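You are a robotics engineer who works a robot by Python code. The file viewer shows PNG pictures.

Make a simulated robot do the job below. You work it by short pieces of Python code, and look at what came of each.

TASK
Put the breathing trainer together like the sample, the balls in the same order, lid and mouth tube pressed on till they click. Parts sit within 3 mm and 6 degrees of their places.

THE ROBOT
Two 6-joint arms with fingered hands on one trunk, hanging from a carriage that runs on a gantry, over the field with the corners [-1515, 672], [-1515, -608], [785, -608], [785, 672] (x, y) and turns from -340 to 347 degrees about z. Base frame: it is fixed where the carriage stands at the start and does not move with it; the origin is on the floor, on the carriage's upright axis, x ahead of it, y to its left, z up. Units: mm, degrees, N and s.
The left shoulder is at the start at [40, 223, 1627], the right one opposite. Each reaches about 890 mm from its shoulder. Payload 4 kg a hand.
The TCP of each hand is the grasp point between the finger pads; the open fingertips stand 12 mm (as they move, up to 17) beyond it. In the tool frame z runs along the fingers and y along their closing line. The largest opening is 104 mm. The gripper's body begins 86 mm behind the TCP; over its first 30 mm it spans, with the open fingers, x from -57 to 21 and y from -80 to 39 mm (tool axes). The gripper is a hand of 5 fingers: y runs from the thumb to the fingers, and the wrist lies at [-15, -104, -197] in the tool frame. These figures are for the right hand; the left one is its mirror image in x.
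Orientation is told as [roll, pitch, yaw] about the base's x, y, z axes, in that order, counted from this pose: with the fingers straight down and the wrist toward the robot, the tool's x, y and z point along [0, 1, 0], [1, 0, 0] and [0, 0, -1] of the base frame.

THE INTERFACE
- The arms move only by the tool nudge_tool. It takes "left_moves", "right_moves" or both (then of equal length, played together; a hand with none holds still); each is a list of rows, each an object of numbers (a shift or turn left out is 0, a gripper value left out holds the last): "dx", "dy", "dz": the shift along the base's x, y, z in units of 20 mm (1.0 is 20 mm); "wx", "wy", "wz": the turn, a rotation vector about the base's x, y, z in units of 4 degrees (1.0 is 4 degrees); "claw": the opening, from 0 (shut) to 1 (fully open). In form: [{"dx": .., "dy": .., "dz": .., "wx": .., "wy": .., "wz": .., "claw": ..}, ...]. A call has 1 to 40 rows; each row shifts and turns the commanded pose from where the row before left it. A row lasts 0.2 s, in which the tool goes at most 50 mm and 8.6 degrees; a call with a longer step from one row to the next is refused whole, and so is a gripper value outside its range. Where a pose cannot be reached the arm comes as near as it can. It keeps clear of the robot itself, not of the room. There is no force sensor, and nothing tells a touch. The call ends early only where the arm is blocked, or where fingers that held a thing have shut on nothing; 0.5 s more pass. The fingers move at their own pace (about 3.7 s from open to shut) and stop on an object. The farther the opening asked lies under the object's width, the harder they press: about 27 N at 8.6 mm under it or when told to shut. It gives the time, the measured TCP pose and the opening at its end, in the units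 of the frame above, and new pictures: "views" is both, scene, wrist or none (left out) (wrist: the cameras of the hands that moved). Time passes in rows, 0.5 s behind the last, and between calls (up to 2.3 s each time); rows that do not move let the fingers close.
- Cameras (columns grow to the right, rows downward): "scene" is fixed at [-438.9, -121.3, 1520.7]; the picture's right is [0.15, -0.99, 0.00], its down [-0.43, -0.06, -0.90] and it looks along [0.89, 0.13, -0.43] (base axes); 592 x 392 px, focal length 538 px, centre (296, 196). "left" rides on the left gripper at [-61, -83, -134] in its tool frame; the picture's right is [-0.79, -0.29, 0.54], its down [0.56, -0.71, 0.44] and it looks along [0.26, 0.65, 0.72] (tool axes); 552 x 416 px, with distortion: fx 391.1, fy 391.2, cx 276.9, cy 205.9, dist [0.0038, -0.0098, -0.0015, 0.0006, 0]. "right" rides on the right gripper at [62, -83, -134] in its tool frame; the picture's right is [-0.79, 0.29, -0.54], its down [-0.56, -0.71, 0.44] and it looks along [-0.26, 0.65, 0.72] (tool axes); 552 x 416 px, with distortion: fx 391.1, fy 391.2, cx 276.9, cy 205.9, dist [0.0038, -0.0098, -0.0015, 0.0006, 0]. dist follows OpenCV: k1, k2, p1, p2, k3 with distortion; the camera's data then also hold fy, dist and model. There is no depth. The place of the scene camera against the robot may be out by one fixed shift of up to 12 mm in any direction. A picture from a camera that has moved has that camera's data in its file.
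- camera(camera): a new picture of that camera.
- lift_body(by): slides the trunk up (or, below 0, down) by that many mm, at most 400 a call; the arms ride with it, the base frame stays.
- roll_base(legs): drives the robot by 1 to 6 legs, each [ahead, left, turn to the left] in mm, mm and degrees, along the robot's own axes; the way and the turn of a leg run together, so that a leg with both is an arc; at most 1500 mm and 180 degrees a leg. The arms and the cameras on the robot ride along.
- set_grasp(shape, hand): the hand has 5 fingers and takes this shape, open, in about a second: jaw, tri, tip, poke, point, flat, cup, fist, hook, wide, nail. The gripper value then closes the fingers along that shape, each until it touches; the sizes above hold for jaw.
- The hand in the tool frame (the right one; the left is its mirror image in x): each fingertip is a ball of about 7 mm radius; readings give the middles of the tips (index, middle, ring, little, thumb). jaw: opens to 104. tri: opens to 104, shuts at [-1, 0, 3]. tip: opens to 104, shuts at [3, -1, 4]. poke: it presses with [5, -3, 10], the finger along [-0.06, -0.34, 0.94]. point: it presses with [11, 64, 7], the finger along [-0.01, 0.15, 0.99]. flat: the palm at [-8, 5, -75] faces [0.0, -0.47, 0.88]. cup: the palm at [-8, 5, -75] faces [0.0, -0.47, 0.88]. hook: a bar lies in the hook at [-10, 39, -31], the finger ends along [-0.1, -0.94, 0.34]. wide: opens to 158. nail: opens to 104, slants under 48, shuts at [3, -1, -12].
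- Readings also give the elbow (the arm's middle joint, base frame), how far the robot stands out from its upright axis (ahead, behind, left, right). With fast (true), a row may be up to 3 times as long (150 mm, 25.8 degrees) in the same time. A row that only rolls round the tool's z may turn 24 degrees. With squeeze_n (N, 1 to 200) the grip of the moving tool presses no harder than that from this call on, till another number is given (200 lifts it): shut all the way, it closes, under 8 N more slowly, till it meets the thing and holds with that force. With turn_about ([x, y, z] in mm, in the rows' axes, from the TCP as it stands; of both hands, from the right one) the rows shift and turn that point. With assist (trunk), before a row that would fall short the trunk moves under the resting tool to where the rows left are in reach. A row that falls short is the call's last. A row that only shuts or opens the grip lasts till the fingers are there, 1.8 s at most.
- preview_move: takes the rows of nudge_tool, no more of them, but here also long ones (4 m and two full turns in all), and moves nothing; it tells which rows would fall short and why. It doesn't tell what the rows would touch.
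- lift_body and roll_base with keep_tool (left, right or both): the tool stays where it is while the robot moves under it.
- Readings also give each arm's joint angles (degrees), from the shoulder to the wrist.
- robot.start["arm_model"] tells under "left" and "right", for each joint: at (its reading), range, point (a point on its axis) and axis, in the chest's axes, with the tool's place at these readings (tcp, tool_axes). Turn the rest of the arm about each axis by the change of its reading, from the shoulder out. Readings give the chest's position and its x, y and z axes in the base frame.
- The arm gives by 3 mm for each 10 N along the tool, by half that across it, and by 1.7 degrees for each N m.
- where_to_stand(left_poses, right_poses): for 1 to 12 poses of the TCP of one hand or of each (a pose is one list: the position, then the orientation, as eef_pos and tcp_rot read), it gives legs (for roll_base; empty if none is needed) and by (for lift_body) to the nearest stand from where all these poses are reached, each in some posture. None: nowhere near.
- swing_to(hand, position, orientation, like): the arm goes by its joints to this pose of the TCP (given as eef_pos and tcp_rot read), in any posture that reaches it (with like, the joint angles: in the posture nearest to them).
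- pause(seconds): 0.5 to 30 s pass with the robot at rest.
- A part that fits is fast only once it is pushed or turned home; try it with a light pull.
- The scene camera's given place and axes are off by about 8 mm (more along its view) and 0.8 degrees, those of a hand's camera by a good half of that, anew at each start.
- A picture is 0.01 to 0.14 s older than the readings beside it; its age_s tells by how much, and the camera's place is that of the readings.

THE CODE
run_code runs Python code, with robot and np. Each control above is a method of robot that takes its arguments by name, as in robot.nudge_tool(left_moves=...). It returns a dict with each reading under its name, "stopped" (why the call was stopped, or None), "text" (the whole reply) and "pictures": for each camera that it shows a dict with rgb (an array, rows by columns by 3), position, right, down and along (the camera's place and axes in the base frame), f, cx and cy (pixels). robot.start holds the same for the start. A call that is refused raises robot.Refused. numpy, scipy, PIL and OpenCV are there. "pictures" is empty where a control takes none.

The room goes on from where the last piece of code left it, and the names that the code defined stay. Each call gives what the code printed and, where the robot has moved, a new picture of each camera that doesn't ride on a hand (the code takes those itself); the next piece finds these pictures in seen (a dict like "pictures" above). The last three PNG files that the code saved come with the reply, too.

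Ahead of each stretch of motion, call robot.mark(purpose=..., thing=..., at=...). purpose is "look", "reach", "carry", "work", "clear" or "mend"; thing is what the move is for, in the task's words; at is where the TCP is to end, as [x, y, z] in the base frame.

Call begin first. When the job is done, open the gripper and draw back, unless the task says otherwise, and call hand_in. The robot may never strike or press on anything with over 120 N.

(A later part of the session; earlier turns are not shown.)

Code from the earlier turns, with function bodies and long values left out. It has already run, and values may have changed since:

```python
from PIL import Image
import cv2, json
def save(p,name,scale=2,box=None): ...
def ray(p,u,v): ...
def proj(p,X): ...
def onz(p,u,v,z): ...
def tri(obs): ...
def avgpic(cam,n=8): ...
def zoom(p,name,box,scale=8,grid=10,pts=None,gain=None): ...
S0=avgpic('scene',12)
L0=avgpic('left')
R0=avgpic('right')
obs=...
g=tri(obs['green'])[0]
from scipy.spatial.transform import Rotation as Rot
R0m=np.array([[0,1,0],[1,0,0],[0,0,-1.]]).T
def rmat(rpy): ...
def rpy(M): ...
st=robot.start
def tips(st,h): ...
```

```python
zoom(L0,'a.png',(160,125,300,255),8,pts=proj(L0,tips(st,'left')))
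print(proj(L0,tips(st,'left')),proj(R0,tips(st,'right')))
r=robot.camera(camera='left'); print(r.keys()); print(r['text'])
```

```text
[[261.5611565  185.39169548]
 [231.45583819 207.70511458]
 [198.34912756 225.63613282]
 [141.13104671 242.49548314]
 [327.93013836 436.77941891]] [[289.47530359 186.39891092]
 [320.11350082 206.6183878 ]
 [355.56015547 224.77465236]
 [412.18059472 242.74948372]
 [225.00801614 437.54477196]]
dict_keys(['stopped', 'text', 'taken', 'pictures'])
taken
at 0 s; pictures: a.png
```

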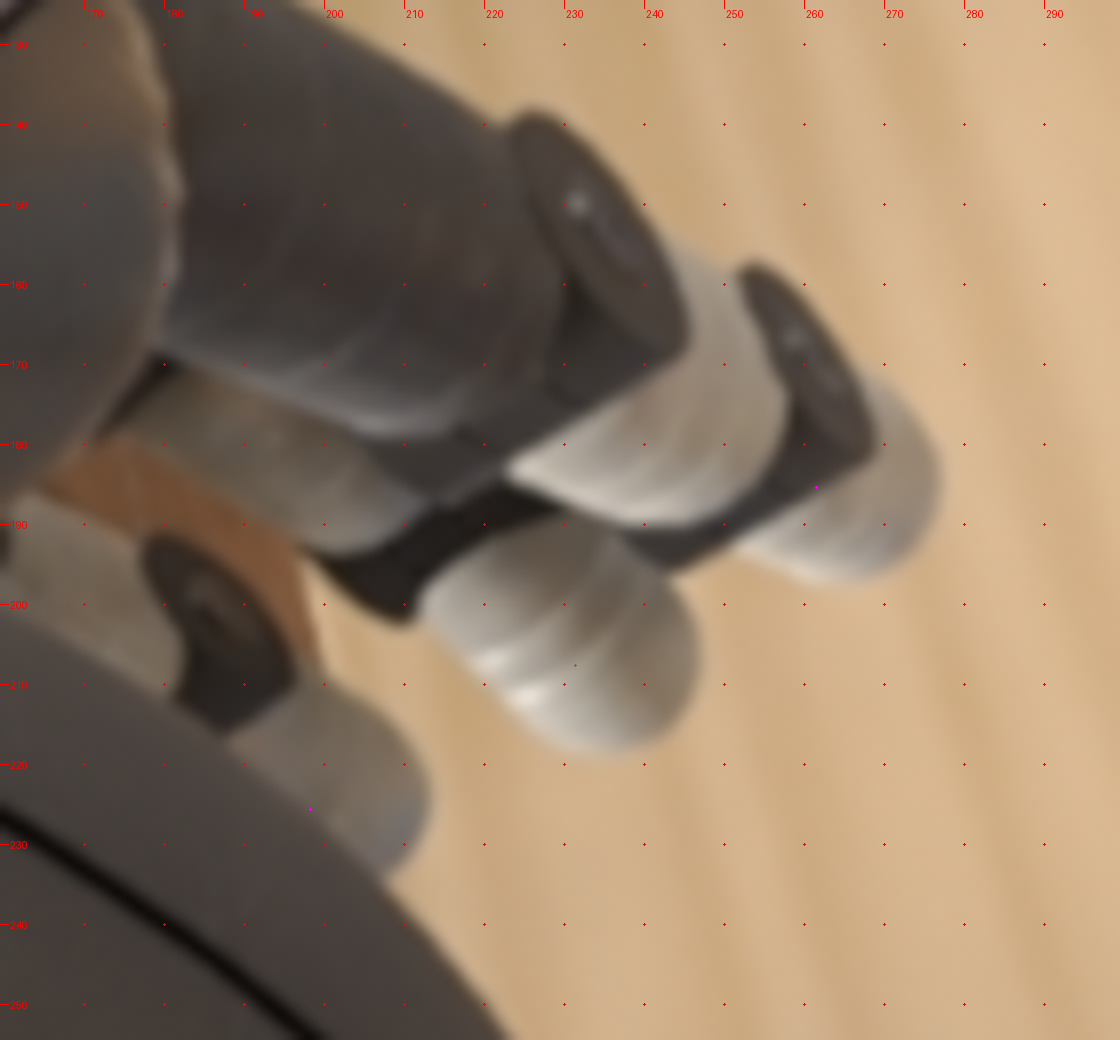

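```python
from scipy.optimize import least_squares
PIC={'S0':('scene',S0),'L0':('left',L0),'R0':('right',R0)}
OBS={}
nm={id(S0):'S0',id(L0):'L0',id(R0):'R0'}
for k,o in obs.items():
    for p,u,v in o: OBS.setdefault(k,{})[nm[id(p)]]=(u,v,(0.4 if p is S0 else 0.7)*(3 if k.startswith(('tray','lid')) else 1))
KNOWN=[]
tr,tl=tips(st,'right'),tips(st,'left')
KNOWN+=[('S0',tr[4],359.8,222,.6),('S0',tr[2],374.7,197,.6),('S0',tr[1],365.8,198.3,.6),('S0',tr[3],386,191.7,.6),('S0',tl[4],152.7,171.3,.6),('S0',tl[0],177.7,150.6,.6),('S0',tl[1],168.6,150.4,.6)]
KNOWN+=[('R0',tr[0],284,188.5,2),('R0',tr[1],315,210,2),('R0',tr[2],347.5,228.5,2),('L0',tl[0],264,184,2),('L0',tl[1],233.5,205.8,2),('L0',tl[2],200,223.5,2)]
def corr(p,c):
    M=np.stack([p['right'],p['down'],p['along']],1)
    U,_,Vt=np.linalg.svd(M);M=U@Vt
    q=dict(p); q['position']=np.array(p['position'])+M@c[:3]
    M=M@Rot.from_rotvec(np.radians(c[3:6])).as_matrix()
    q['right'],q['down'],q['along']=M.T
    return q
SAMEZ=[('ring1','ring2',0,.2),('ring2','ring3',0,.2),('trayNL','trayFL',0,1),('trayNL','trayFR',0,1),('trayNL','trayNR',0,1),('sgreen','syellow',0,.2),('green','yellow',2.5,1)]
CAL={};C={};PT={}
def bundle(verbose=True):
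    cams=['scene','left','right'];pn=list(PIC);names=[k for k in OBS if len(OBS[k])>1]
    x0=np.concatenate([np.zeros(18+6*len(pn))]+[tri([(PIC[n][1],o[0],o[1]) for n,o in OBS[k].items()])[0] for k in names])
    def unpack(x):
        cal={c:x[6*i:6*i+6] for i,c in enumerate(cams)}
        P={n:corr(PIC[n][1],cal[PIC[n][0]]+x[18+6*i:24+6*i]) for i,n in enumerate(pn)}
        X=dict(zip(names,x[18+6*len(pn):].reshape(-1,3)));return cal,P,X
    def res(x,lab=None):
        cal,P,X=unpack(x);r=[]
        r+=list(cal['scene']/[7,7,9,.6,.6,.6]);r+=list(cal['left']/[3,3,3,.4,.4,.4]);r+=list(cal['right']/[3,3,3,.4,.4,.4])
        r+=list((x[18:18+6*len(pn)].reshape(-1,6)/[.4,.4,.4,.08,.08,.08]).ravel())
        for n in pn:
            ks=[k for k in names if n in OBS[k]]
            kn=[o for o in KNOWN if o[0]==n]
            XX=[X[k] for k in ks]+[o[1] for o in kn]
            if not XX: continue
            uv=np.array([OBS[k][n] for k in ks]+[o[2:] for o in kn],float)
            e=proj(P[n],XX)-uv[:,:2]; r+=list((e/uv[:,2:]).ravel())
            if lab is not None: lab+=[(n,k,ee.round(1)) for k,ee,s in zip(ks+['tip']*len(kn),e,uv[:,2]) if np.abs(ee).max()>2*s]
        for a,b,d,s in SAMEZ:
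            if a in X and b in X: r.append((X[a][2]-X[b][2]-d)/s)
        return np.array(r)
    s=least_squares(res,x0,loss='soft_l1',f_scale=2)
    cal,P,X=unpack(s.x);CAL.update(cal);C.update(P);PT.update(X)
    sd=np.sqrt(np.diag(np.linalg.inv(s.jac.T@s.jac)))
    lab=[];res(s.x,lab)
    print('cost',s.cost,'outliers',lab)
    for i,c in enumerate(cams): print(c,cal[c].round(2),sd[6*i:6*i+6].round(2))
    if verbose:
        for k,e in zip(names,sd[18+6*len(pn):].reshape(-1,3)): print(k,X[k].round(1),e.round(1))
np.set_printoptions(suppress=True,linewidth=150)
bundle()
def rect(p,cx,cy,z,half=80,s=5):
    n=int(2*half*s);g=(np.arange(n)+.5)/s-half
    X,Y=np.meshgrid(cx+g,cy-g)
    uv=proj(p,np.stack([X.ravel(),Y.ravel(),np.full(X.size,z)],1)).reshape(n,n,2).astype(np.float32)
    return np.clip(cv2.remap(np.asarray(p['rgb']).astype(np.float32),uv[...,0],uv[...,1],cv2.INTER_CUBIC),0,255).astype(np.uint8)
z=PT['lidNL'][2]
Image.fromarray(np.hstack([rect(C['S0'],850,110,z,70),rect(C['L0'],850,110,z,70)])).save('a.png')
```

```text
cost 6.8900305848211305 outliers []
scene [ -4.11   0.74 -12.2   -0.38   0.13   0.14] [5.1  4.64 2.44 0.23 0.25 0.14]
left [-1.    0.62 -1.37  0.    0.06 -0.41] [1.45 1.31 2.41 0.3  0.33 0.28]
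right [ 2.54 -1.29 -1.55  0.11  0.1   0.03] [1.49 1.39 2.09 0.33 0.33 0.32]
green [743.9  -5.9 872.7] [2.8 0.9 2.1]
ring1 [739.7  15.7 863.1] [2.9 1.  2. ]
ring2 [689.2  16.5 863.1] [2.5 0.9 2. ]
ring3 [638.8  17.6 863.1] [2.1 0.9 2. ]
yellow [543.4 193.3 870.1] [2.3 1.2 2. ]
sgreen [554.7 339.1 937.6] [2.  1.2 1.8]
syellow [521.2 344.  937.6] [2.  1.3 1.8]
selbow [558.1 302.6 951.6] [2.  1.1 2. ]
boxc [591.7 237.5 902.8] [2.3 1.1 2.2]
trayNL [584.  210.1 875.3] [2.9 1.8 3. ]
trayFL [936.5 203.  875.3] [7.  2.9 3.2]
trayFR [931.1 -29.1 875.3] [7.3 2.3 3.2]
trayNR [580.6 -22.5 875.3] [2.  1.3 3. ]
lidNL [813.5 116.  878.4] [7.5 2.4 5.7]
lidNR [813.8  86.3 883.2] [7.2 2.5 5.4]
at 0 s; pictures: a.png
```

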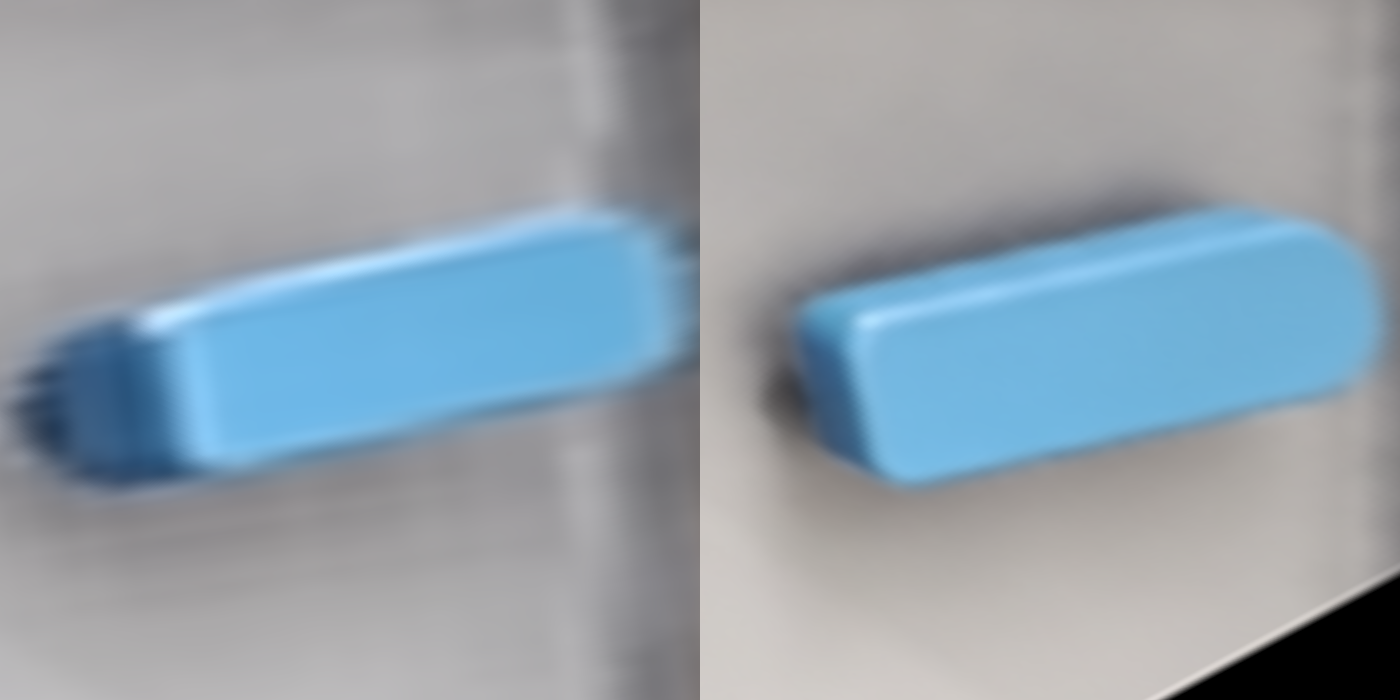

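```python
print(tri([(C['S0'],156,175),(C['L0'],270,294)]))
Image.fromarray(np.hstack([rect(C['S0'],520,344,1032,70),rect(C['L0'],520,344,1032,70)])).save('a.png')
Image.fromarray(np.hstack([rect(C['S0'],500,300,944,115,3),rect(C['L0'],500,300,944,115,3)])).save('b.png')
Image.fromarray(np.hstack([rect(C['S0'],390,25,877,90,4),rect(C['S0'],520,330,921,90,4)])).save('c.png')
for n,u,v,z in [('port',296.3,314.5,877),('t1',271,293,877),('t2',286.5,298,877),('t3',302,303,877),('red',244.3,268.8,870),('yel',223.2,257,870),('elb',252,259,859),('mouth',262.5,224,872),('lid',282,194,880),('smouth',163.3,262.5,944)]:
    print(n,onz(C['S0'],u,v,z).round(1))
```

```text
(array([ 571.5,  337.5, 1050.1]), [2.1, 2.1])
port [357.4  -1.  877. ]
t1 [417.2  58.9 877. ]
t2 [405.3  25.6 877. ]
t3 [393.8  -6.9 877. ]
red [504.3 134.5 870. ]
yel [543.9 192.4 870. ]
elb [561.7 130.5 859. ]
mouth [703.1 134.5 872. ]
lid [863.5 112.2 880. ]
smouth [395.4 268.5 944. ]
at 0 s; pictures: a.png, b.png, c.png
```

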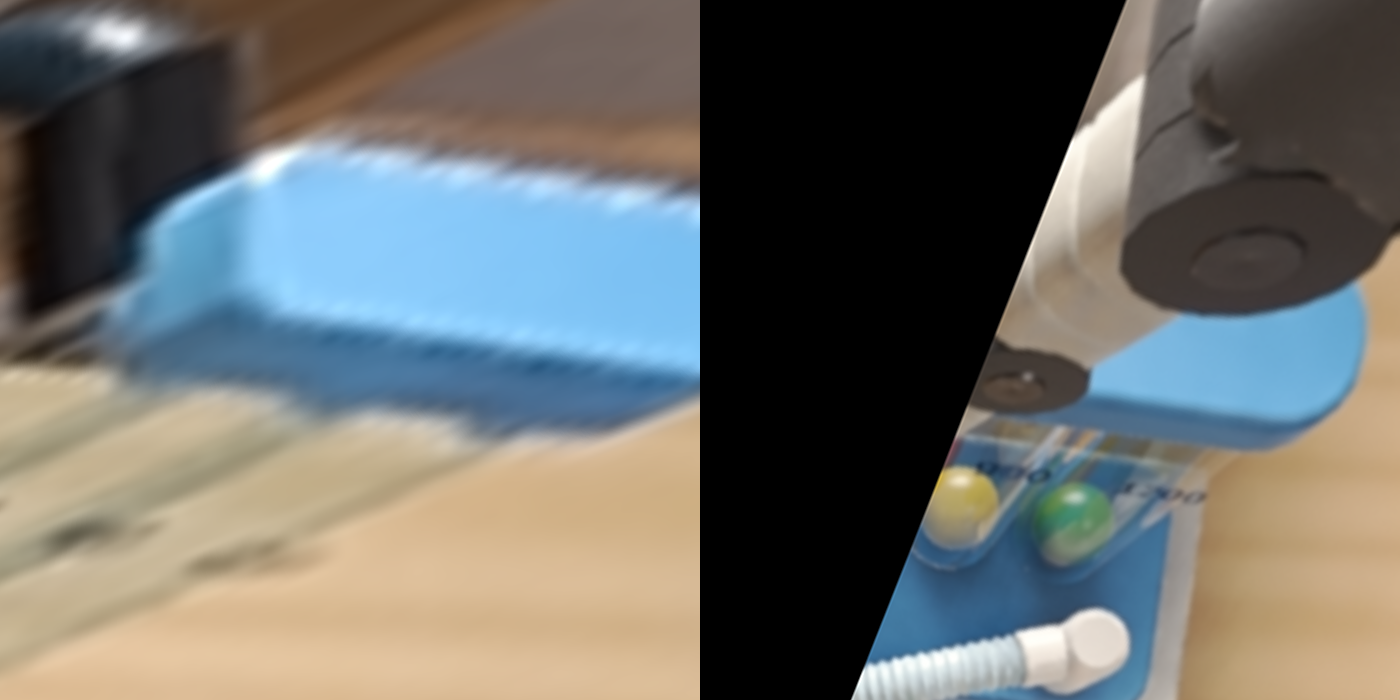

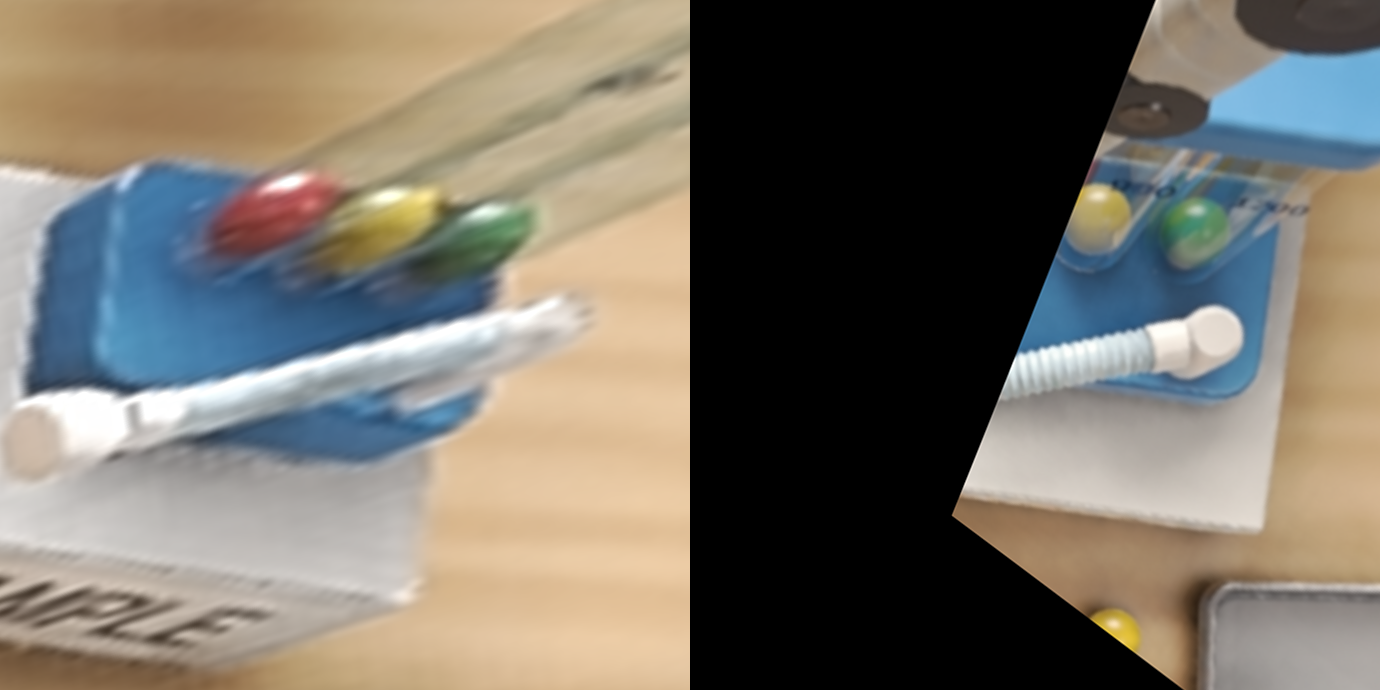

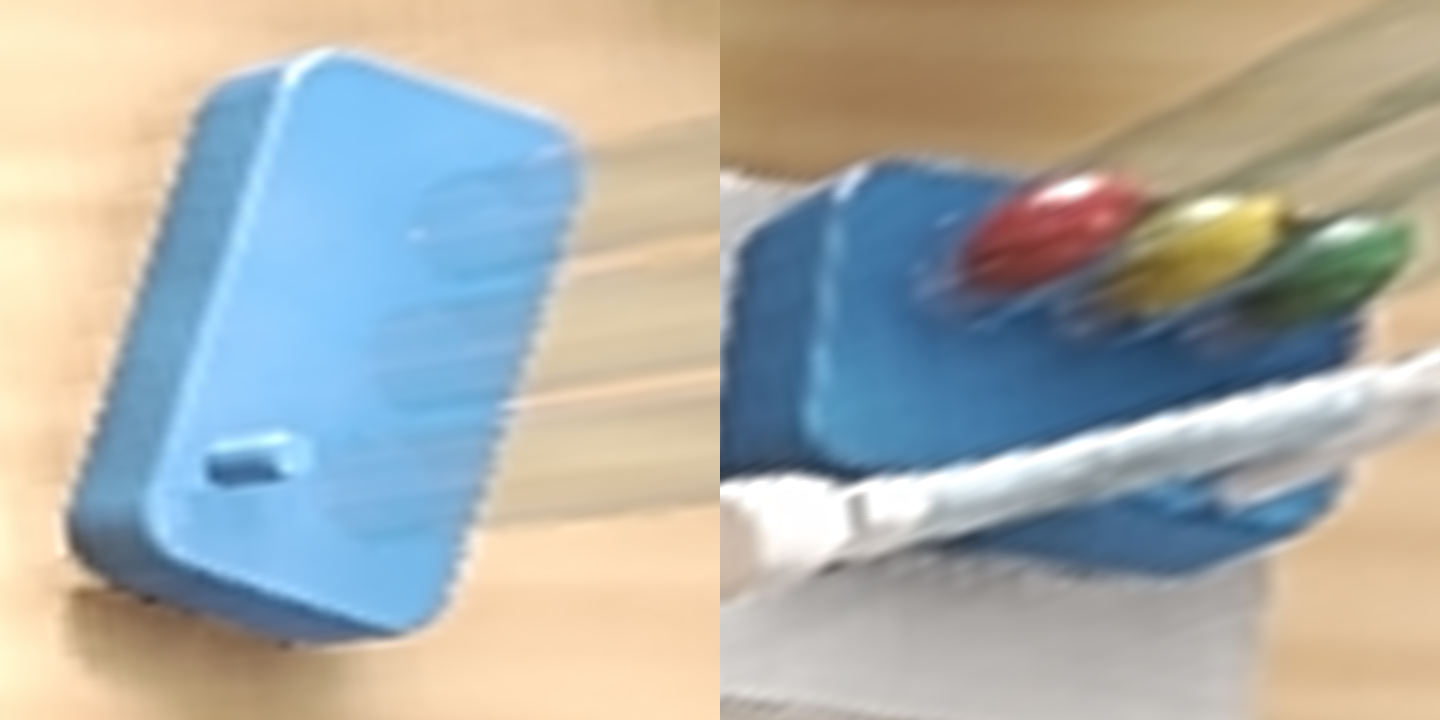

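```python
AM=st['arm_model']
def fk(h,q):
    m=AM[h];Rm=np.eye(3);t=np.zeros(3);pts=[]
    for a,p,q0,qi in zip(m['axis'],m['point'],m['at'],q):
        a=np.array(a);p=np.array(p);pts.append(Rm@p+t)
        if not a.any(): continue
        r=cv2.Rodrigues(a/np.linalg.norm(a)*np.radians(qi-q0))[0]
        t=t+Rm@(p-r@p);Rm=Rm@r
    return Rm@np.array(m['tcp'])+t,Rm@np.array(m['tool_axes']).T,np.array(pts)
def Rz(a): return Rot.from_euler('z',a,degrees=True).as_matrix()
def ik(h,stand,pos,rp,q0=None):
    c=np.array([stand[0],stand[1],stand[3]]);Z=Rz(stand[2])
    p=Z.T@(np.array(pos)-c);M=Z.T@rmat(rp)
    if q0 is None: q0=[20,5,0,70,0,-45,0]
    def f(q):
        a,b,_=fk(h,q);return np.r_[a-p,200*cv2.Rodrigues(b@M.T)[0].ravel(),0.003*(q-np.array(q0))]
    s=least_squares(f,np.array(q0,float))
    return s.x.round(0),round(float(np.linalg.norm(s.fun[:6])),1),(Z@fk(h,s.x)[2][3]+c).round(0)
q=st['right_joint angles']
for z in (1626,1600,1570,1530,1480,1430):
    q,e,el=ik('right',(0,0,0,z),st['right_eef_pos'],[0,0,0],q);print(z,q,e,el)
for stand in [(70,130,20,1426),(90,170,10,1426),(60,130,20,1380)]:
    print(stand)
    for n,p,y in [('green',(744,-6,874),5),('greenup',(744,-6,980),5),('t3',(394,-7,1010),20),('t3',(394,-7,1010),50),('t3',(394,-7,1010),70),('red',(504,134,872),50),('t1',(417,59,1010),50),('yel',(544,192,872),60),('yel',(544,192,872),90),('lidpl',(405,25,1005),-19.5)]:
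        print(n,y,*ik('right',stand,p,[0,0,y]))
```

```text
1626 [  47.   -4.    0.    2.  163.   12. -163.] 0.0 [ 312. -201. 1413.]
1600 [  58.   -4.   -0.  -14.  149.    8. -147.] 0.0 [ 346. -197. 1441.]
1570 [  65.   -5.    0.  -24.  135.    7. -133.] 0.0 [ 364. -190. 1455.]
1530 [  74.   -7.   -0.  -33.  124.    7. -120.] 0.0 [ 377. -182. 1464.]
1480 [  83.   -8.   -0.  -43.  120.    6. -114.] 0.0 [ 382. -176. 1468.]
1430 [  91.   -8.   -0.  -51.  124.    6. -118.] 0.0 [ 380. -175. 1467.]
(70, 130, 20, 1426)
green 5 [ 19.   7.   0.  67.  -3. -50.  16.] 0.0 [ 329.  -58. 1113.]
greenup 5 [ 19.   9.   0.  86.  -0. -69.  15.] 0.0 [ 333.  -68. 1115.]
t3 20 [-36. -17.  -0. 147.  -5. -74. -14.] 0.0 [  -7.  -31. 1140.]
t3 50 [-37.  13.  -0. 148.  22. -75. -17.] 0.0 [  45. -201. 1140.]
t3 70 [-36.  32.  -0. 147.  41. -71. -24.] 0.0 [ 107. -286. 1171.]
red 50 [ -9. -14.  -0. 105.   8. -65. -37.] 0.0 [ 134.    5. 1092.]
t1 50 [-22. -15.   0. 143.   9. -90. -37.] 0.0 [  60.  -15. 1107.]
yel 60 [  2. -16.  -0.  93.   9. -68. -45.] 0.0 [ 194.   37. 1096.]
yel 90 [ 10. -10.  -0.  86.  25. -83. -69.] 0.0 [ 248.   20. 1098.]
lidpl -19.5 [-32. -50.   0. 133. -46. -53.  10.] 0.0 [   8.  150. 1221.]
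(90, 170, 10, 1426)
green 5 [ 23.   1.  -0.  62.  -3. -49.   6.] 0.0 [ 329.  -19. 1121.]
greenup 5 [ 23.   1.  -0.  82.  -2. -68.   5.] 0.0 [ 330.  -20. 1122.]
t3 20 [-33. -13.  -0. 147.   1. -78. -21.] 0.0 [   2.    9. 1128.]
t3 50 [-32.  15.  -0. 147.  29. -80. -25.] 0.0 [  34. -154. 1128.]
t3 70 [-29.  28.  -0. 145.  47. -80. -34.] 0.0 [  78. -223. 1145.]
red 50 [ -8. -18.   0. 104.   9. -69. -48.] 0.0 [ 133.   60. 1098.]
t1 50 [-20. -17.   0. 142.  12. -96. -46.] 0.0 [  69.   41. 1106.]
yel 60 [  2. -21.   0.  92.   8. -71. -55.] 0.0 [ 190.   86. 1106.]
yel 90 [ 11. -16.  -0.  84.  21. -87. -78.] 0.0 [ 243.   66. 1107.]
lidpl -19.5 [-32. -52.   0. 135. -39. -53.  -5.] 0.0 [  36.  208. 1229.]
(60, 130, 20, 1380)
green 5 [ 20.   8.  -0.  74.  -1. -58.  15.] 0.0 [ 326.  -62. 1070.]
greenup 5 [ 23.  10.  -0.  90.   1. -76.  14.] 0.0 [ 343.  -67. 1079.]
t3 20 [-28. -18.  -0. 153.  -7. -87. -16.] 0.0 [  17.  -11. 1077.]
t3 50 [-33.  21.   0. 154.  25. -81.  -8.] 0.0 [  72. -232. 1095.]
t3 70 [-36.  48.   0. 152.  43. -65.  -9.] 0.0 [ 155. -344. 1176.]
red 50 [ -7. -15.  -0. 111.   6. -73. -36.] 0.0 [ 133.   16. 1047.]
t1 50 [ -15.  -16.   -0.  148.    7. -102.  -35.] 0.0 [  86.    4. 1053.]
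yel 60 [  4. -17.   0.  99.   8. -75. -43.] 0.0 [ 191.   46. 1054.]
yel 90 [ 12. -10.  -0.  93.  24. -90. -66.] 0.0 [ 246.   26. 1055.]
lidpl -19.5 [-26. -57.   0. 139. -49. -58.   0.] 0.0 [  22.  185. 1197.]
at 0 s; pictures: none, as the robot has not moved
```

```python
def marg(q): return min((q[3]-20)/2,144-q[3],(q[1]+23)*1.5,(-q[5]-10),q[5]+115,q[0]+66)
PS=[('green',(744,-6,874),0),('t3',(394,-7,1040),50),('red',(504,134,872),60),('t1',(417,59,1040),60),('yel',(544,192,872),80),('yelup',(544,192,1000),80)]
out=[]
for x in (-30,0,30):
  for y in (60,110,160):
    for hd in (10,20,30):
      for z in (1430,1470):
        s=(x,y,hd,z);qs=[ik('right',s,p,[0,0,yw]) for n,p,yw in PS]
        out.append((min(marg(q)-e*5 for q,e,_ in qs),s))
out.sort(reverse=True);print(out[:10])
for n,p,yw in PS: print(n,*ik('right',out[0][1],p,[0,0,yw]))
```

```text
[(np.float64(3.5), (0, 60, 20, 1430)), (np.float64(3.0), (30, 160, 20, 1470)), (np.float64(3.0), (30, 110, 20, 1470)), (np.float64(3.0), (0, 110, 30, 1470)), (np.float64(3.0), (0, 60, 30, 1470)), (np.float64(1.0), (30, 160, 10, 1430)), (np.float64(1.0), (-30, 110, 30, 1430)), (np.float64(1.0), (-30, 60, 30, 1430)), (np.float64(0.0), (30, 110, 30, 1470)), (np.float64(0.0), (30, 60, 30, 1470))]
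green [ 41.   1.  -0.  27. -19. -35.  32.] 0.0 [ 351.  -57. 1192.]
t3 [-12.  -9.  -0. 140.  11. -97. -30.] 0.0 [  56. -100. 1091.]
red [  8. -14.  -0.  86.  10. -66. -44.] 0.0 [ 156.  -30. 1104.]
t1 [  -2.  -20.   -0.  131.    5. -101.  -44.] 0.0 [  90.  -18. 1106.]
yel [ 24. -13.  -0.  64.  20. -68. -61.] 0.0 [ 243.   -5. 1138.]
yelup [ 25. -17.   0.  86.  14. -90. -53.] 0.0 [ 235.   16. 1144.]
at 0 s; pictures: none, as the robot has not moved
```

```python
from scipy.optimize import minimize
PB=[('green',(744,-6,874),10),('t3',(394,-7,1030),120),('red',(504,134,872),120),('t1',(417,59,1030),120),('yel',(544,192,872),120),('lid',(863,112,878),102),('lidpl',(405,25,1020),-19.5),('tube',(565,130,880),92),('tubepl',(357,5,900),180)]
def cost(s):
    qs=[ik('right',s,p,[0,0,yw]) for n,p,yw in PB]
    return -min(marg(q)-e*.5 for q,e,_ in qs)
import time;t=time.time()
s0=np.array([200,-400,80,1400.])
r=minimize(cost,s0,method='Nelder-Mead',options=dict(maxfev=120,initial_simplex=[s0]+[s0+d for d in np.diag([50,50,10,40])]))
print(r.x,r.fun,time.time()-t)
for n,p,yw in PB: print(n,*ik('right',r.x,p,[0,0,yw]))
print(robot.where_to_stand(right_poses=[list(p)+[0,0,yw] for n,p,yw in PB])['text'])
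```

```text
[ 220.84936147 -368.78623857   97.27719641 1452.42561118] 1.5 20.152202367782593
green [-18.  30.  -0.  89.  -9. -73.  99.] 0.0 [ 614. -341. 1159.]
t3 [-19.  -5.   0. 138.  10. -85. -23.] 0.0 [ 417. -385. 1118.]
red [ -1.  18.   0.  89.  34. -55. -28.] 0.0 [ 538. -263. 1124.]
t1 [ -9.   6.  -0. 129.  18. -84. -16.] 0.0 [ 478. -320. 1110.]
yel [ 11.  21.  -0.  74.  41. -54. -36.] 0.0 [ 549. -197. 1142.]
lid [ 26.  47.  -0.  22.  85. -48. -75.] 4.7 [ 671. -139. 1256.]
lidpl [   6.  -24.    0.   96.  -62. -114.  102.] 0.0 [ 288. -256. 1144.]
tube [ -5.  20.   0.  91.  15. -48.   7.] 0.0 [ 551. -286. 1127.]
tubepl [ -5.   3.   0. 106.  40. -94. -77.] 0.0 [ 455. -300. 1107.]
legs: None
by: None
at 0 s; pictures: scene
```

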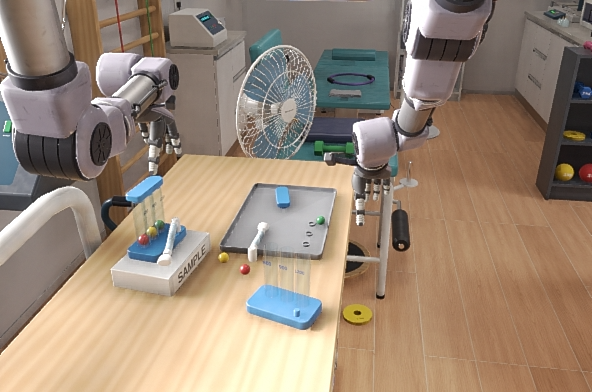

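```python
ST=dict(st)
def upd(r,show=True):
    for k,v in r.items():
        if k not in('pictures','text'): ST[k]=v
    if show:
        print('t',ST['time'],'stopped',r['stopped'],'chest',ST['chest position'],ST['robot x, y, heading'])
        for h in('left','right'): print(h,ST[h+'_eef_pos'],ST[h+'_tcp_rot'],ST[h+'_width'],ST[h+'_joint angles'])
    return r
print(ik('right',(0,0,0,1626),(625,-95,1020),[0,0,0]))
for s in [(25,120,20,1450)]:
    for n,p,yw in PS: print(n,*ik('right',s,p,[0,0,yw]))
robot.mark(purpose='reach',thing='green ball',at=[744,-6,874])
upd(robot.set_grasp(shape='tri',hand='right'),False)
r=upd(robot.swing_to(hand='right',position=[625,-95,1020],orientation=[0,0,0],like=[38,-5,0,25,-10,-25,10]))
print(r['text'])
def snap(n,cam,k=4):
    p=avgpic(cam,k);PIC[n]=(cam,p);C[n]=corr(p,CAL[cam]);STS[n]=dict(ST);return p
STS={}
save(snap('R1','right'),'r.png')
```

```text
(array([ 33., -15.,   0.,  29., -33., -29.,  29.]), 0.0, array([ 244., -131., 1363.]))
green [ 31.   6.  -0.  42. -10. -38.  24.] 0.0 [ 341.  -39. 1172.]
t3 [-27.  15.  -0. 144.  25. -80. -15.] 0.0 [  53. -202. 1140.]
red [  1.  -8.  -0.  93.  17. -65. -45.] 0.0 [ 154.  -19. 1109.]
t1 [-13.  -4.  -0. 137.  20. -96. -35.] 0.0 [  88.  -66. 1108.]
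yel [ 16.  -9.   0.  74.  24. -72. -63.] 0.0 [ 236.   14. 1131.]
yelup [ 17. -12.   0.  96.  20. -92. -54.] 0.0 [ 233.   32. 1136.]
t 5.8 stopped None chest [0.1, -0.0, 1626.2] [2.9, -4.1, -0.0]
left [542.3, 306.5, 1101.1] [0.0, -0.1, 0.2] 103.4 [9.8, 5.2, 0.0, 86.7, 5.3, -59.5, -0.3]
right [626.6, -94.5, 1019.9] [-0.2, 0.0, -0.2] 104.0 [32.8, -15.5, 0.0, 28.5, -34.4, -28.5, 29.9]
time: 5.8
left_eef_pos: [542.3, 306.5, 1101.1]
left_tcp_rot: [0.0, -0.1, 0.2]
left_width: 103.4
left_shape: jaw
left_fingertips: [[-10.8, 58.2, 3.0], [10.4, 59.1, 3.9], [31.1, 59.4, 0.2], [55.2, 55.4, -18.3], [0.1, -58.4, 2.1]]
left_joint angles: [9.8, 5.2, 0.0, 86.7, 5.3, -59.5, -0.3]
left_elbow: [127.0, 251.5, 1291.7]
right_eef_pos: [626.6, -94.5, 1019.9]
right_tcp_rot: [-0.2, 0.0, -0.2]
right_width: 104.0
right_shape: tri
right_fingertips: [[10.9, 57.5, 3.9], [-9.8, 59.0, 4.1], [-26.7, -6.3, -55.2], [-41.8, -8.8, -61.6], [-0.7, -59.9, 3.0]]
right_joint angles: [32.8, -15.5, 0.0, 28.5, -34.4, -28.5, 29.9]
right_elbow: [243.7, -128.5, 1364.4]
trunk travel left (down, up): [-800.0, 0.0]
robot x, y, heading: [2.9, -4.1, -0.0]
stands out: [701.0, 94.0, 368.0, 291.0]
chest position: [0.1, -0.0, 1626.2]
chest axes: [[1.0, 0.0, -0.0001], [0.0, 1.0, 0.0], [0.0001, 0.0, 1.0]]
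at 6 s; pictures: scene, r.png
```

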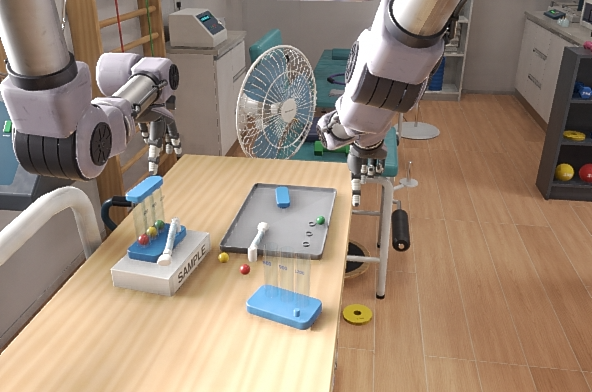

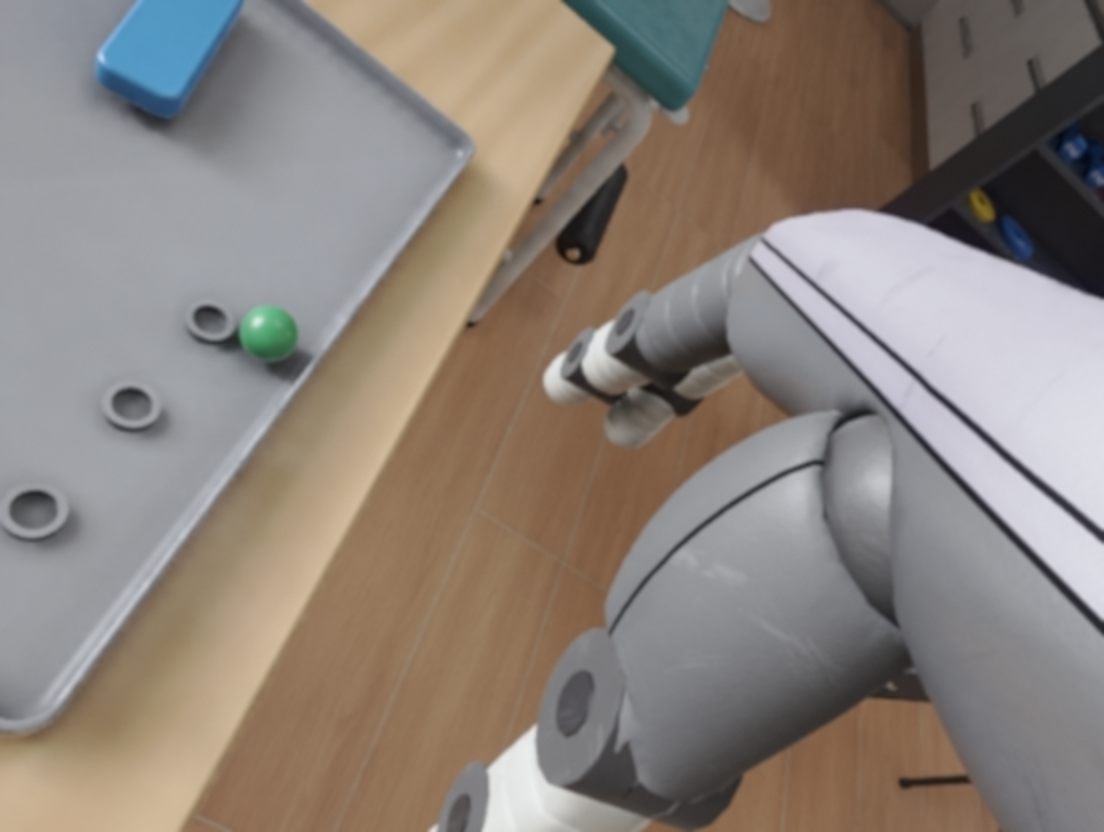

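```python
zoom(S0,'a.png',(0,80,180,392),4,20)
zoom(L0,'b.png',(0,300,260,416),5,20)
for z in (1080,1040,1000,960,900): 
    X=onz(C['S0'],75,190,z); print(X.round(0),proj(C['L0'],X).round(0))
print(onz(C['S0'],0,357,859),onz(C['S0'],184,154,859),onz(C['S0'],332,390,859),onz(C['S0'],352,165,859))
```

```text
[ 417.  439. 1080.] [[119. 762.]]
[ 495.  489. 1040.] [[109. 538.]]
[ 573.  539. 1000.] [[108. 432.]]
[651. 590. 960.] [[107. 373.]]
[768. 665. 900.] [[107. 320.]]
[190.22611792 498.8809529  859.        ] [1163.68460786  497.03212243  859.        ] [197.69283756 -82.65738875 859.        ] [1147.68949767  -66.07310341  859.        ]
at 6 s; pictures: a.png, b.png
```

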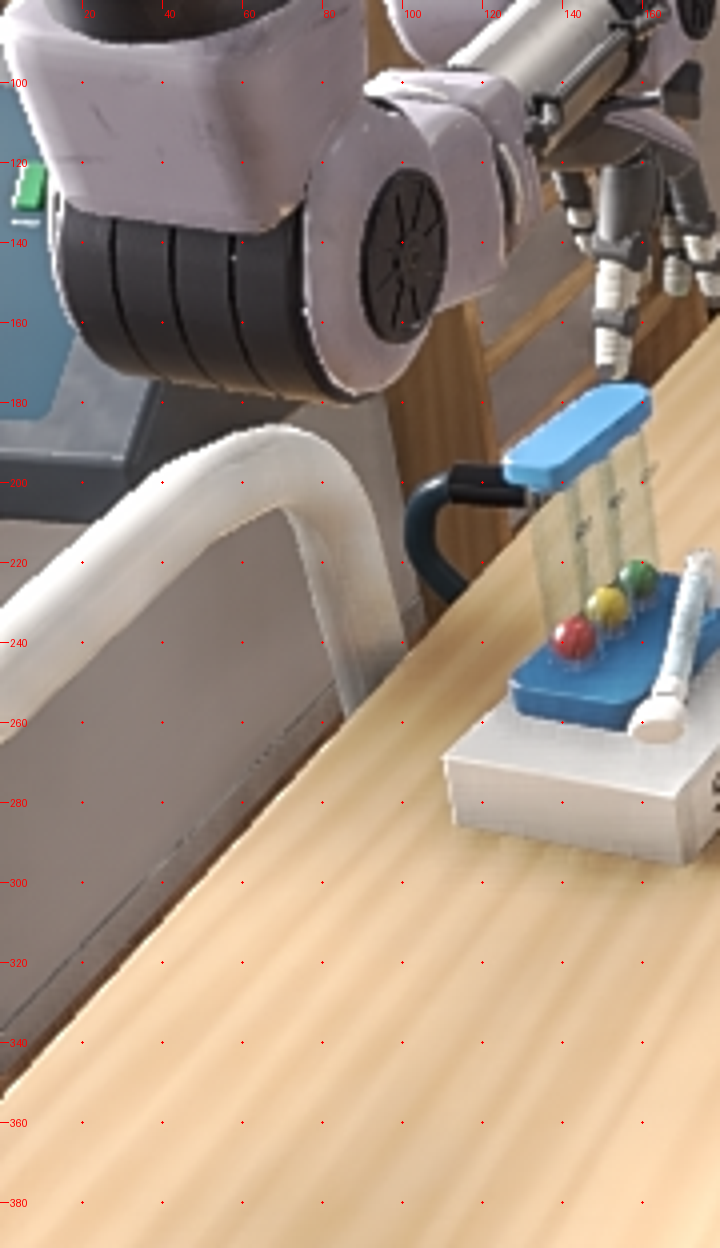

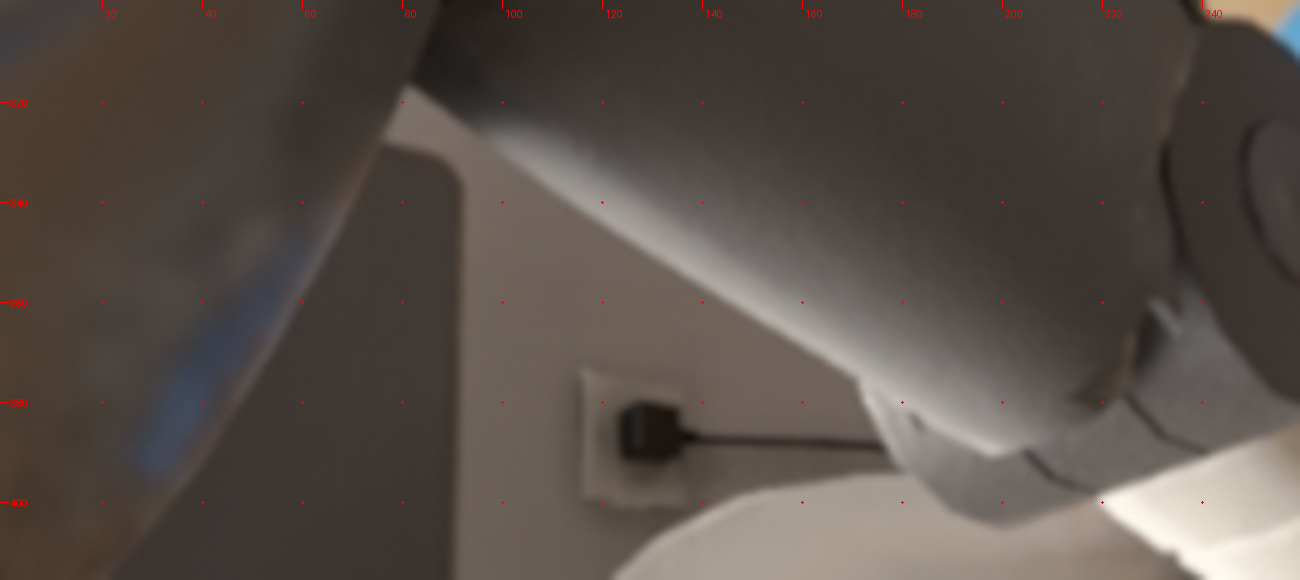

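```python
def leg_to(x,y,hd):
    c=np.array(ST['chest position']);ax=np.array(ST['chest axes'])[0];h0=np.degrees(np.arctan2(ax[1],ax[0]))
    th=hd-h0;d=Rz(-h0-th/2)@np.array([x-c[0],y-c[1],0])/np.sinc(th/360)
    return [float(d[0]),float(d[1]),float(th)]
r=upd(robot.roll_base(legs=[leg_to(10,110,20)],keep_tool='right'))
print({k:v for k,v in r['pictures']['scene'].items() if k!='rgb'})
r=upd(robot.lift_body(by=-186,keep_tool='both'))
save(snap('R2','right'),'r.png');save(snap('L2','left'),'l.png')
```

```text
t 9.4 stopped None chest [10.3, 111.2, 1628.0] [8.9, 112.2, 19.9]
left [414.4, 584.0, 1101.9] [0.0, 0.0, 20.0] 103.4 [9.8, 5.2, 0.0, 86.7, 5.3, -59.5, -0.3]
right [626.7, -94.3, 1019.8] [0.1, -0.1, 0.0] 104.0 [6.9, 11.9, 0.0, 70.4, -2.1, -42.5, 23.3]
{'position': array([-438.9, -121.3, 1520.7]), 'right': array([ 0.1472, -0.9891,  0.    ]), 'down': array([-0.428 , -0.0637, -0.9015]), 'along': array([ 0.8917,  0.1327, -0.4328]), 'f': 538.5, 'cx': 296.0, 'cy': 196.0, 'age_s': 0.076}
t 12.6 stopped None chest [10.0, 112.0, 1443.5] [8.9, 112.3, 19.9]
left [416.3, 584.1, 1102.3] [0.1, -0.1, 20.1] 104.0 [18.2, 7.7, 0.0, 110.5, 7.2, -91.6, 2.8]
right [625.4, -94.8, 1021.2] [0.1, -0.1, 0.0] 104.0 [6.0, 19.3, 0.0, 104.6, 5.2, -75.8, 24.3]
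at 13 s; pictures: scene, r.png, l.png
```

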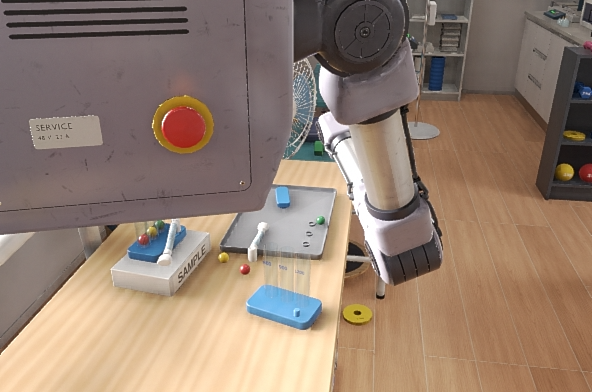

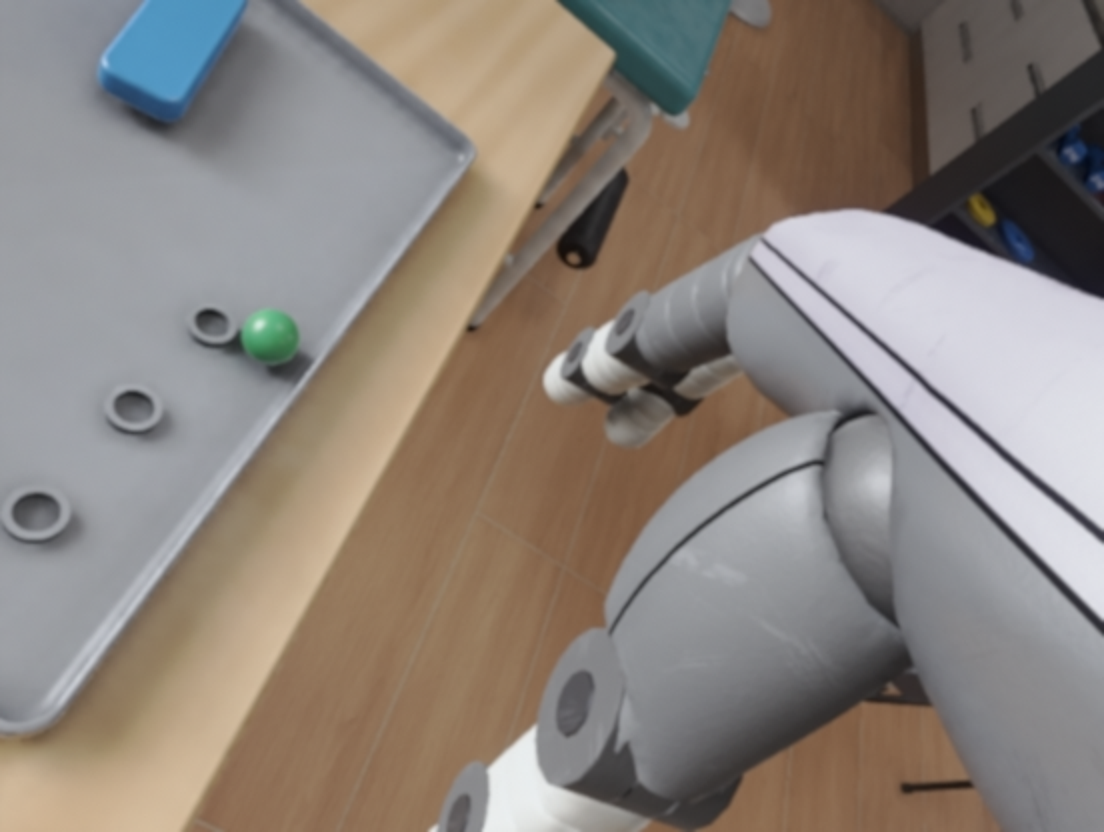

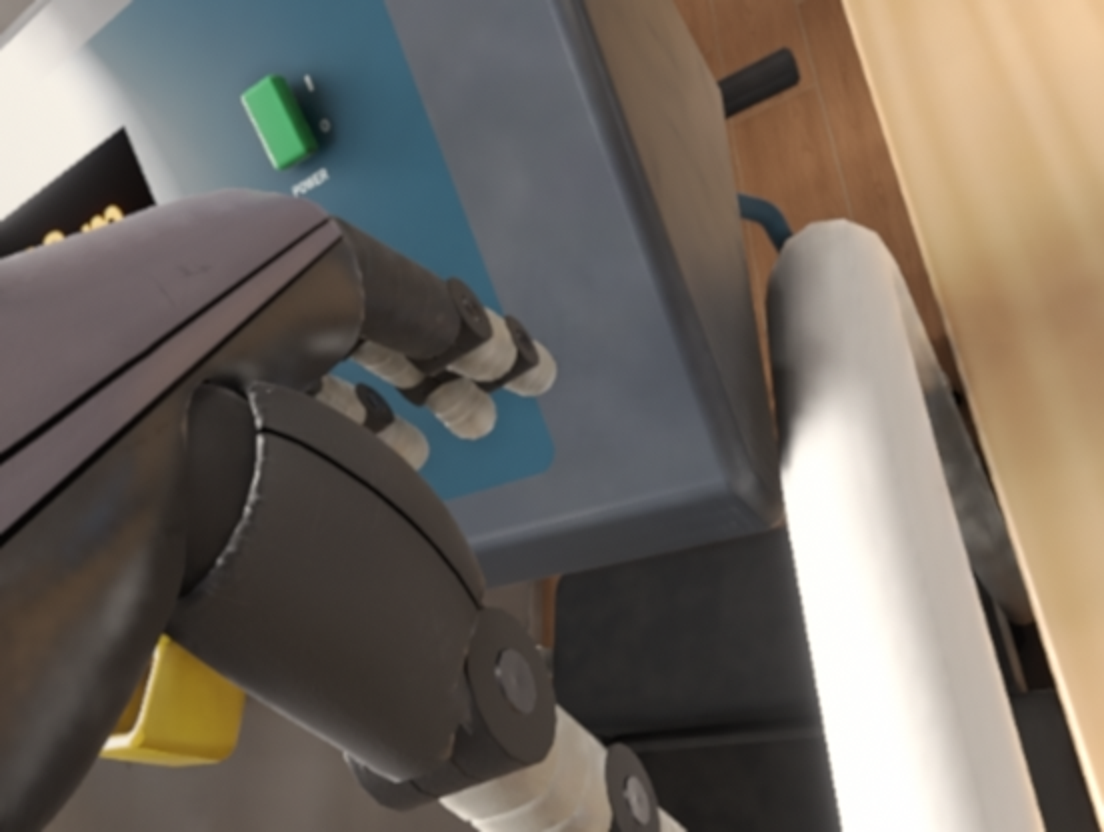

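```python
print('console corner',tri([(C['S0'],31,194),(C['L2'],365,240)]),'button',tri([(C['S0'],7,126),(C['L2'],137,60)]))
print(tips(ST,'left').round(0),ST['left_fingertips'])
from scipy.interpolate import PchipInterpolator
def plan(h,wps,claw=None,v=38,w=6.5,nmin=2,start=None):
    p0=np.array(ST[h+'_eef_pos'] if start is None else start[0],float);r0=np.array(ST[h+'_tcp_rot'] if start is None else start[1],float)
    P=[np.r_[p0,r0]]
    for p,r in wps:
        r=P[-1][3:].copy() if r is None else np.array(r,float)
        P.append(np.r_[p,r])
    P=np.array(P);d=np.diff(P,axis=0)
    seg=np.maximum(np.maximum(np.linalg.norm(d[:,:3],axis=1)/v,np.linalg.norm(d[:,3:],axis=1)/w),1e-3)
    s=np.r_[0,np.cumsum(seg)];f=PchipInterpolator(s,P)
    n=max(nmin,int(np.ceil(s[-1]*1.08))+(2 if s[-1]>1 else 0))
    wt=np.minimum(1,np.minimum(np.arange(n)+.7,np.arange(n)[::-1]+.7)/2.3)
    u=np.r_[0,np.cumsum(wt)]/wt.sum()*s[-1];Q=f(np.minimum(u,s[-1]));rows=[]
    for a,b in zip(Q[:-1],Q[1:]):
        dp=(b[:3]-a[:3])/20;rv=np.degrees(Rot.from_matrix(rmat(b[3:])@rmat(a[3:]).T).as_rotvec())/4
        row=dict(zip(('dx','dy','dz','wx','wy','wz'),map(float,np.r_[dp,rv])))
        if claw is not None: row['claw']=claw
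        rows.append(row)
    return rows
def go(h,wps,claw=None,v=38,w=6.5,nmin=2,start=None,**kw):
    rows=plan(h,wps,claw,v,w,nmin,start)
    r=upd(robot.nudge_tool(**{h+'_moves':rows},**kw),False);rep(h,r);return r
def rep(h,r): print('t',ST['time'],'stop',r['stopped'],h,ST[h+'_eef_pos'],ST[h+'_tcp_rot'],'w',ST[h+'_width'],ST[h+'_joint angles'],'chest',ST['chest position'])
def pre(h,wps,**kw): print(robot.preview_move(**{h+'_moves':plan(h,wps,**kw)})['text'])
pre('right',[((742,-6,935),(0,0,0)),((744,-6,874),None)])
go('right',[((742,-6,930),(0,0,0))],claw=0.4)
print(ST['right_fingertips'])
save(snap('R3','right'),'r.png')
```

```text
console corner (array([ 454.1,  561.9, 1045.4]), [0.4, 0.4]) button (array([ 534.7,  638.9, 1160.4]), [1.4, 1.4])
[[ 475.  594. 1099.]
 [ 468.  614. 1099.]
 [ 461.  634. 1102.]
 [ 449.  655. 1121.]
 [ 361.  564. 1100.]] [[-10.8, 58.2, 3.0], [10.4, 59.1, 3.9], [31.1, 59.4, 0.2], [55.2, 55.4, -18.3], [0.1, -58.4, 2.1]]
every row is in reach
right fingertips at the last pose, as now bent (base frame): [[802.0, 5.0, 870.0], [803.0, -16.0, 869.0], [737.0, -32.0, 928.0], [735.0, -48.0, 935.0], [684.0, -6.0, 870.0]]
t 14.4 stop None right [742.1, -5.7, 929.6] [0.1, 0.0, 0.0] w 40.9 [30.8, 5.6, 0.0, 54.9, -8.1, -50.6, 21.8] chest [10.0, 112.0, 1443.5]
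[[7.7, 27.0, 3.6], [-10.1, 27.7, 3.5], [-26.7, -6.3, -55.2], [-41.8, -8.8, -61.6], [-0.3, -27.1, 2.5]]
at 14 s; pictures: scene, r.png
```

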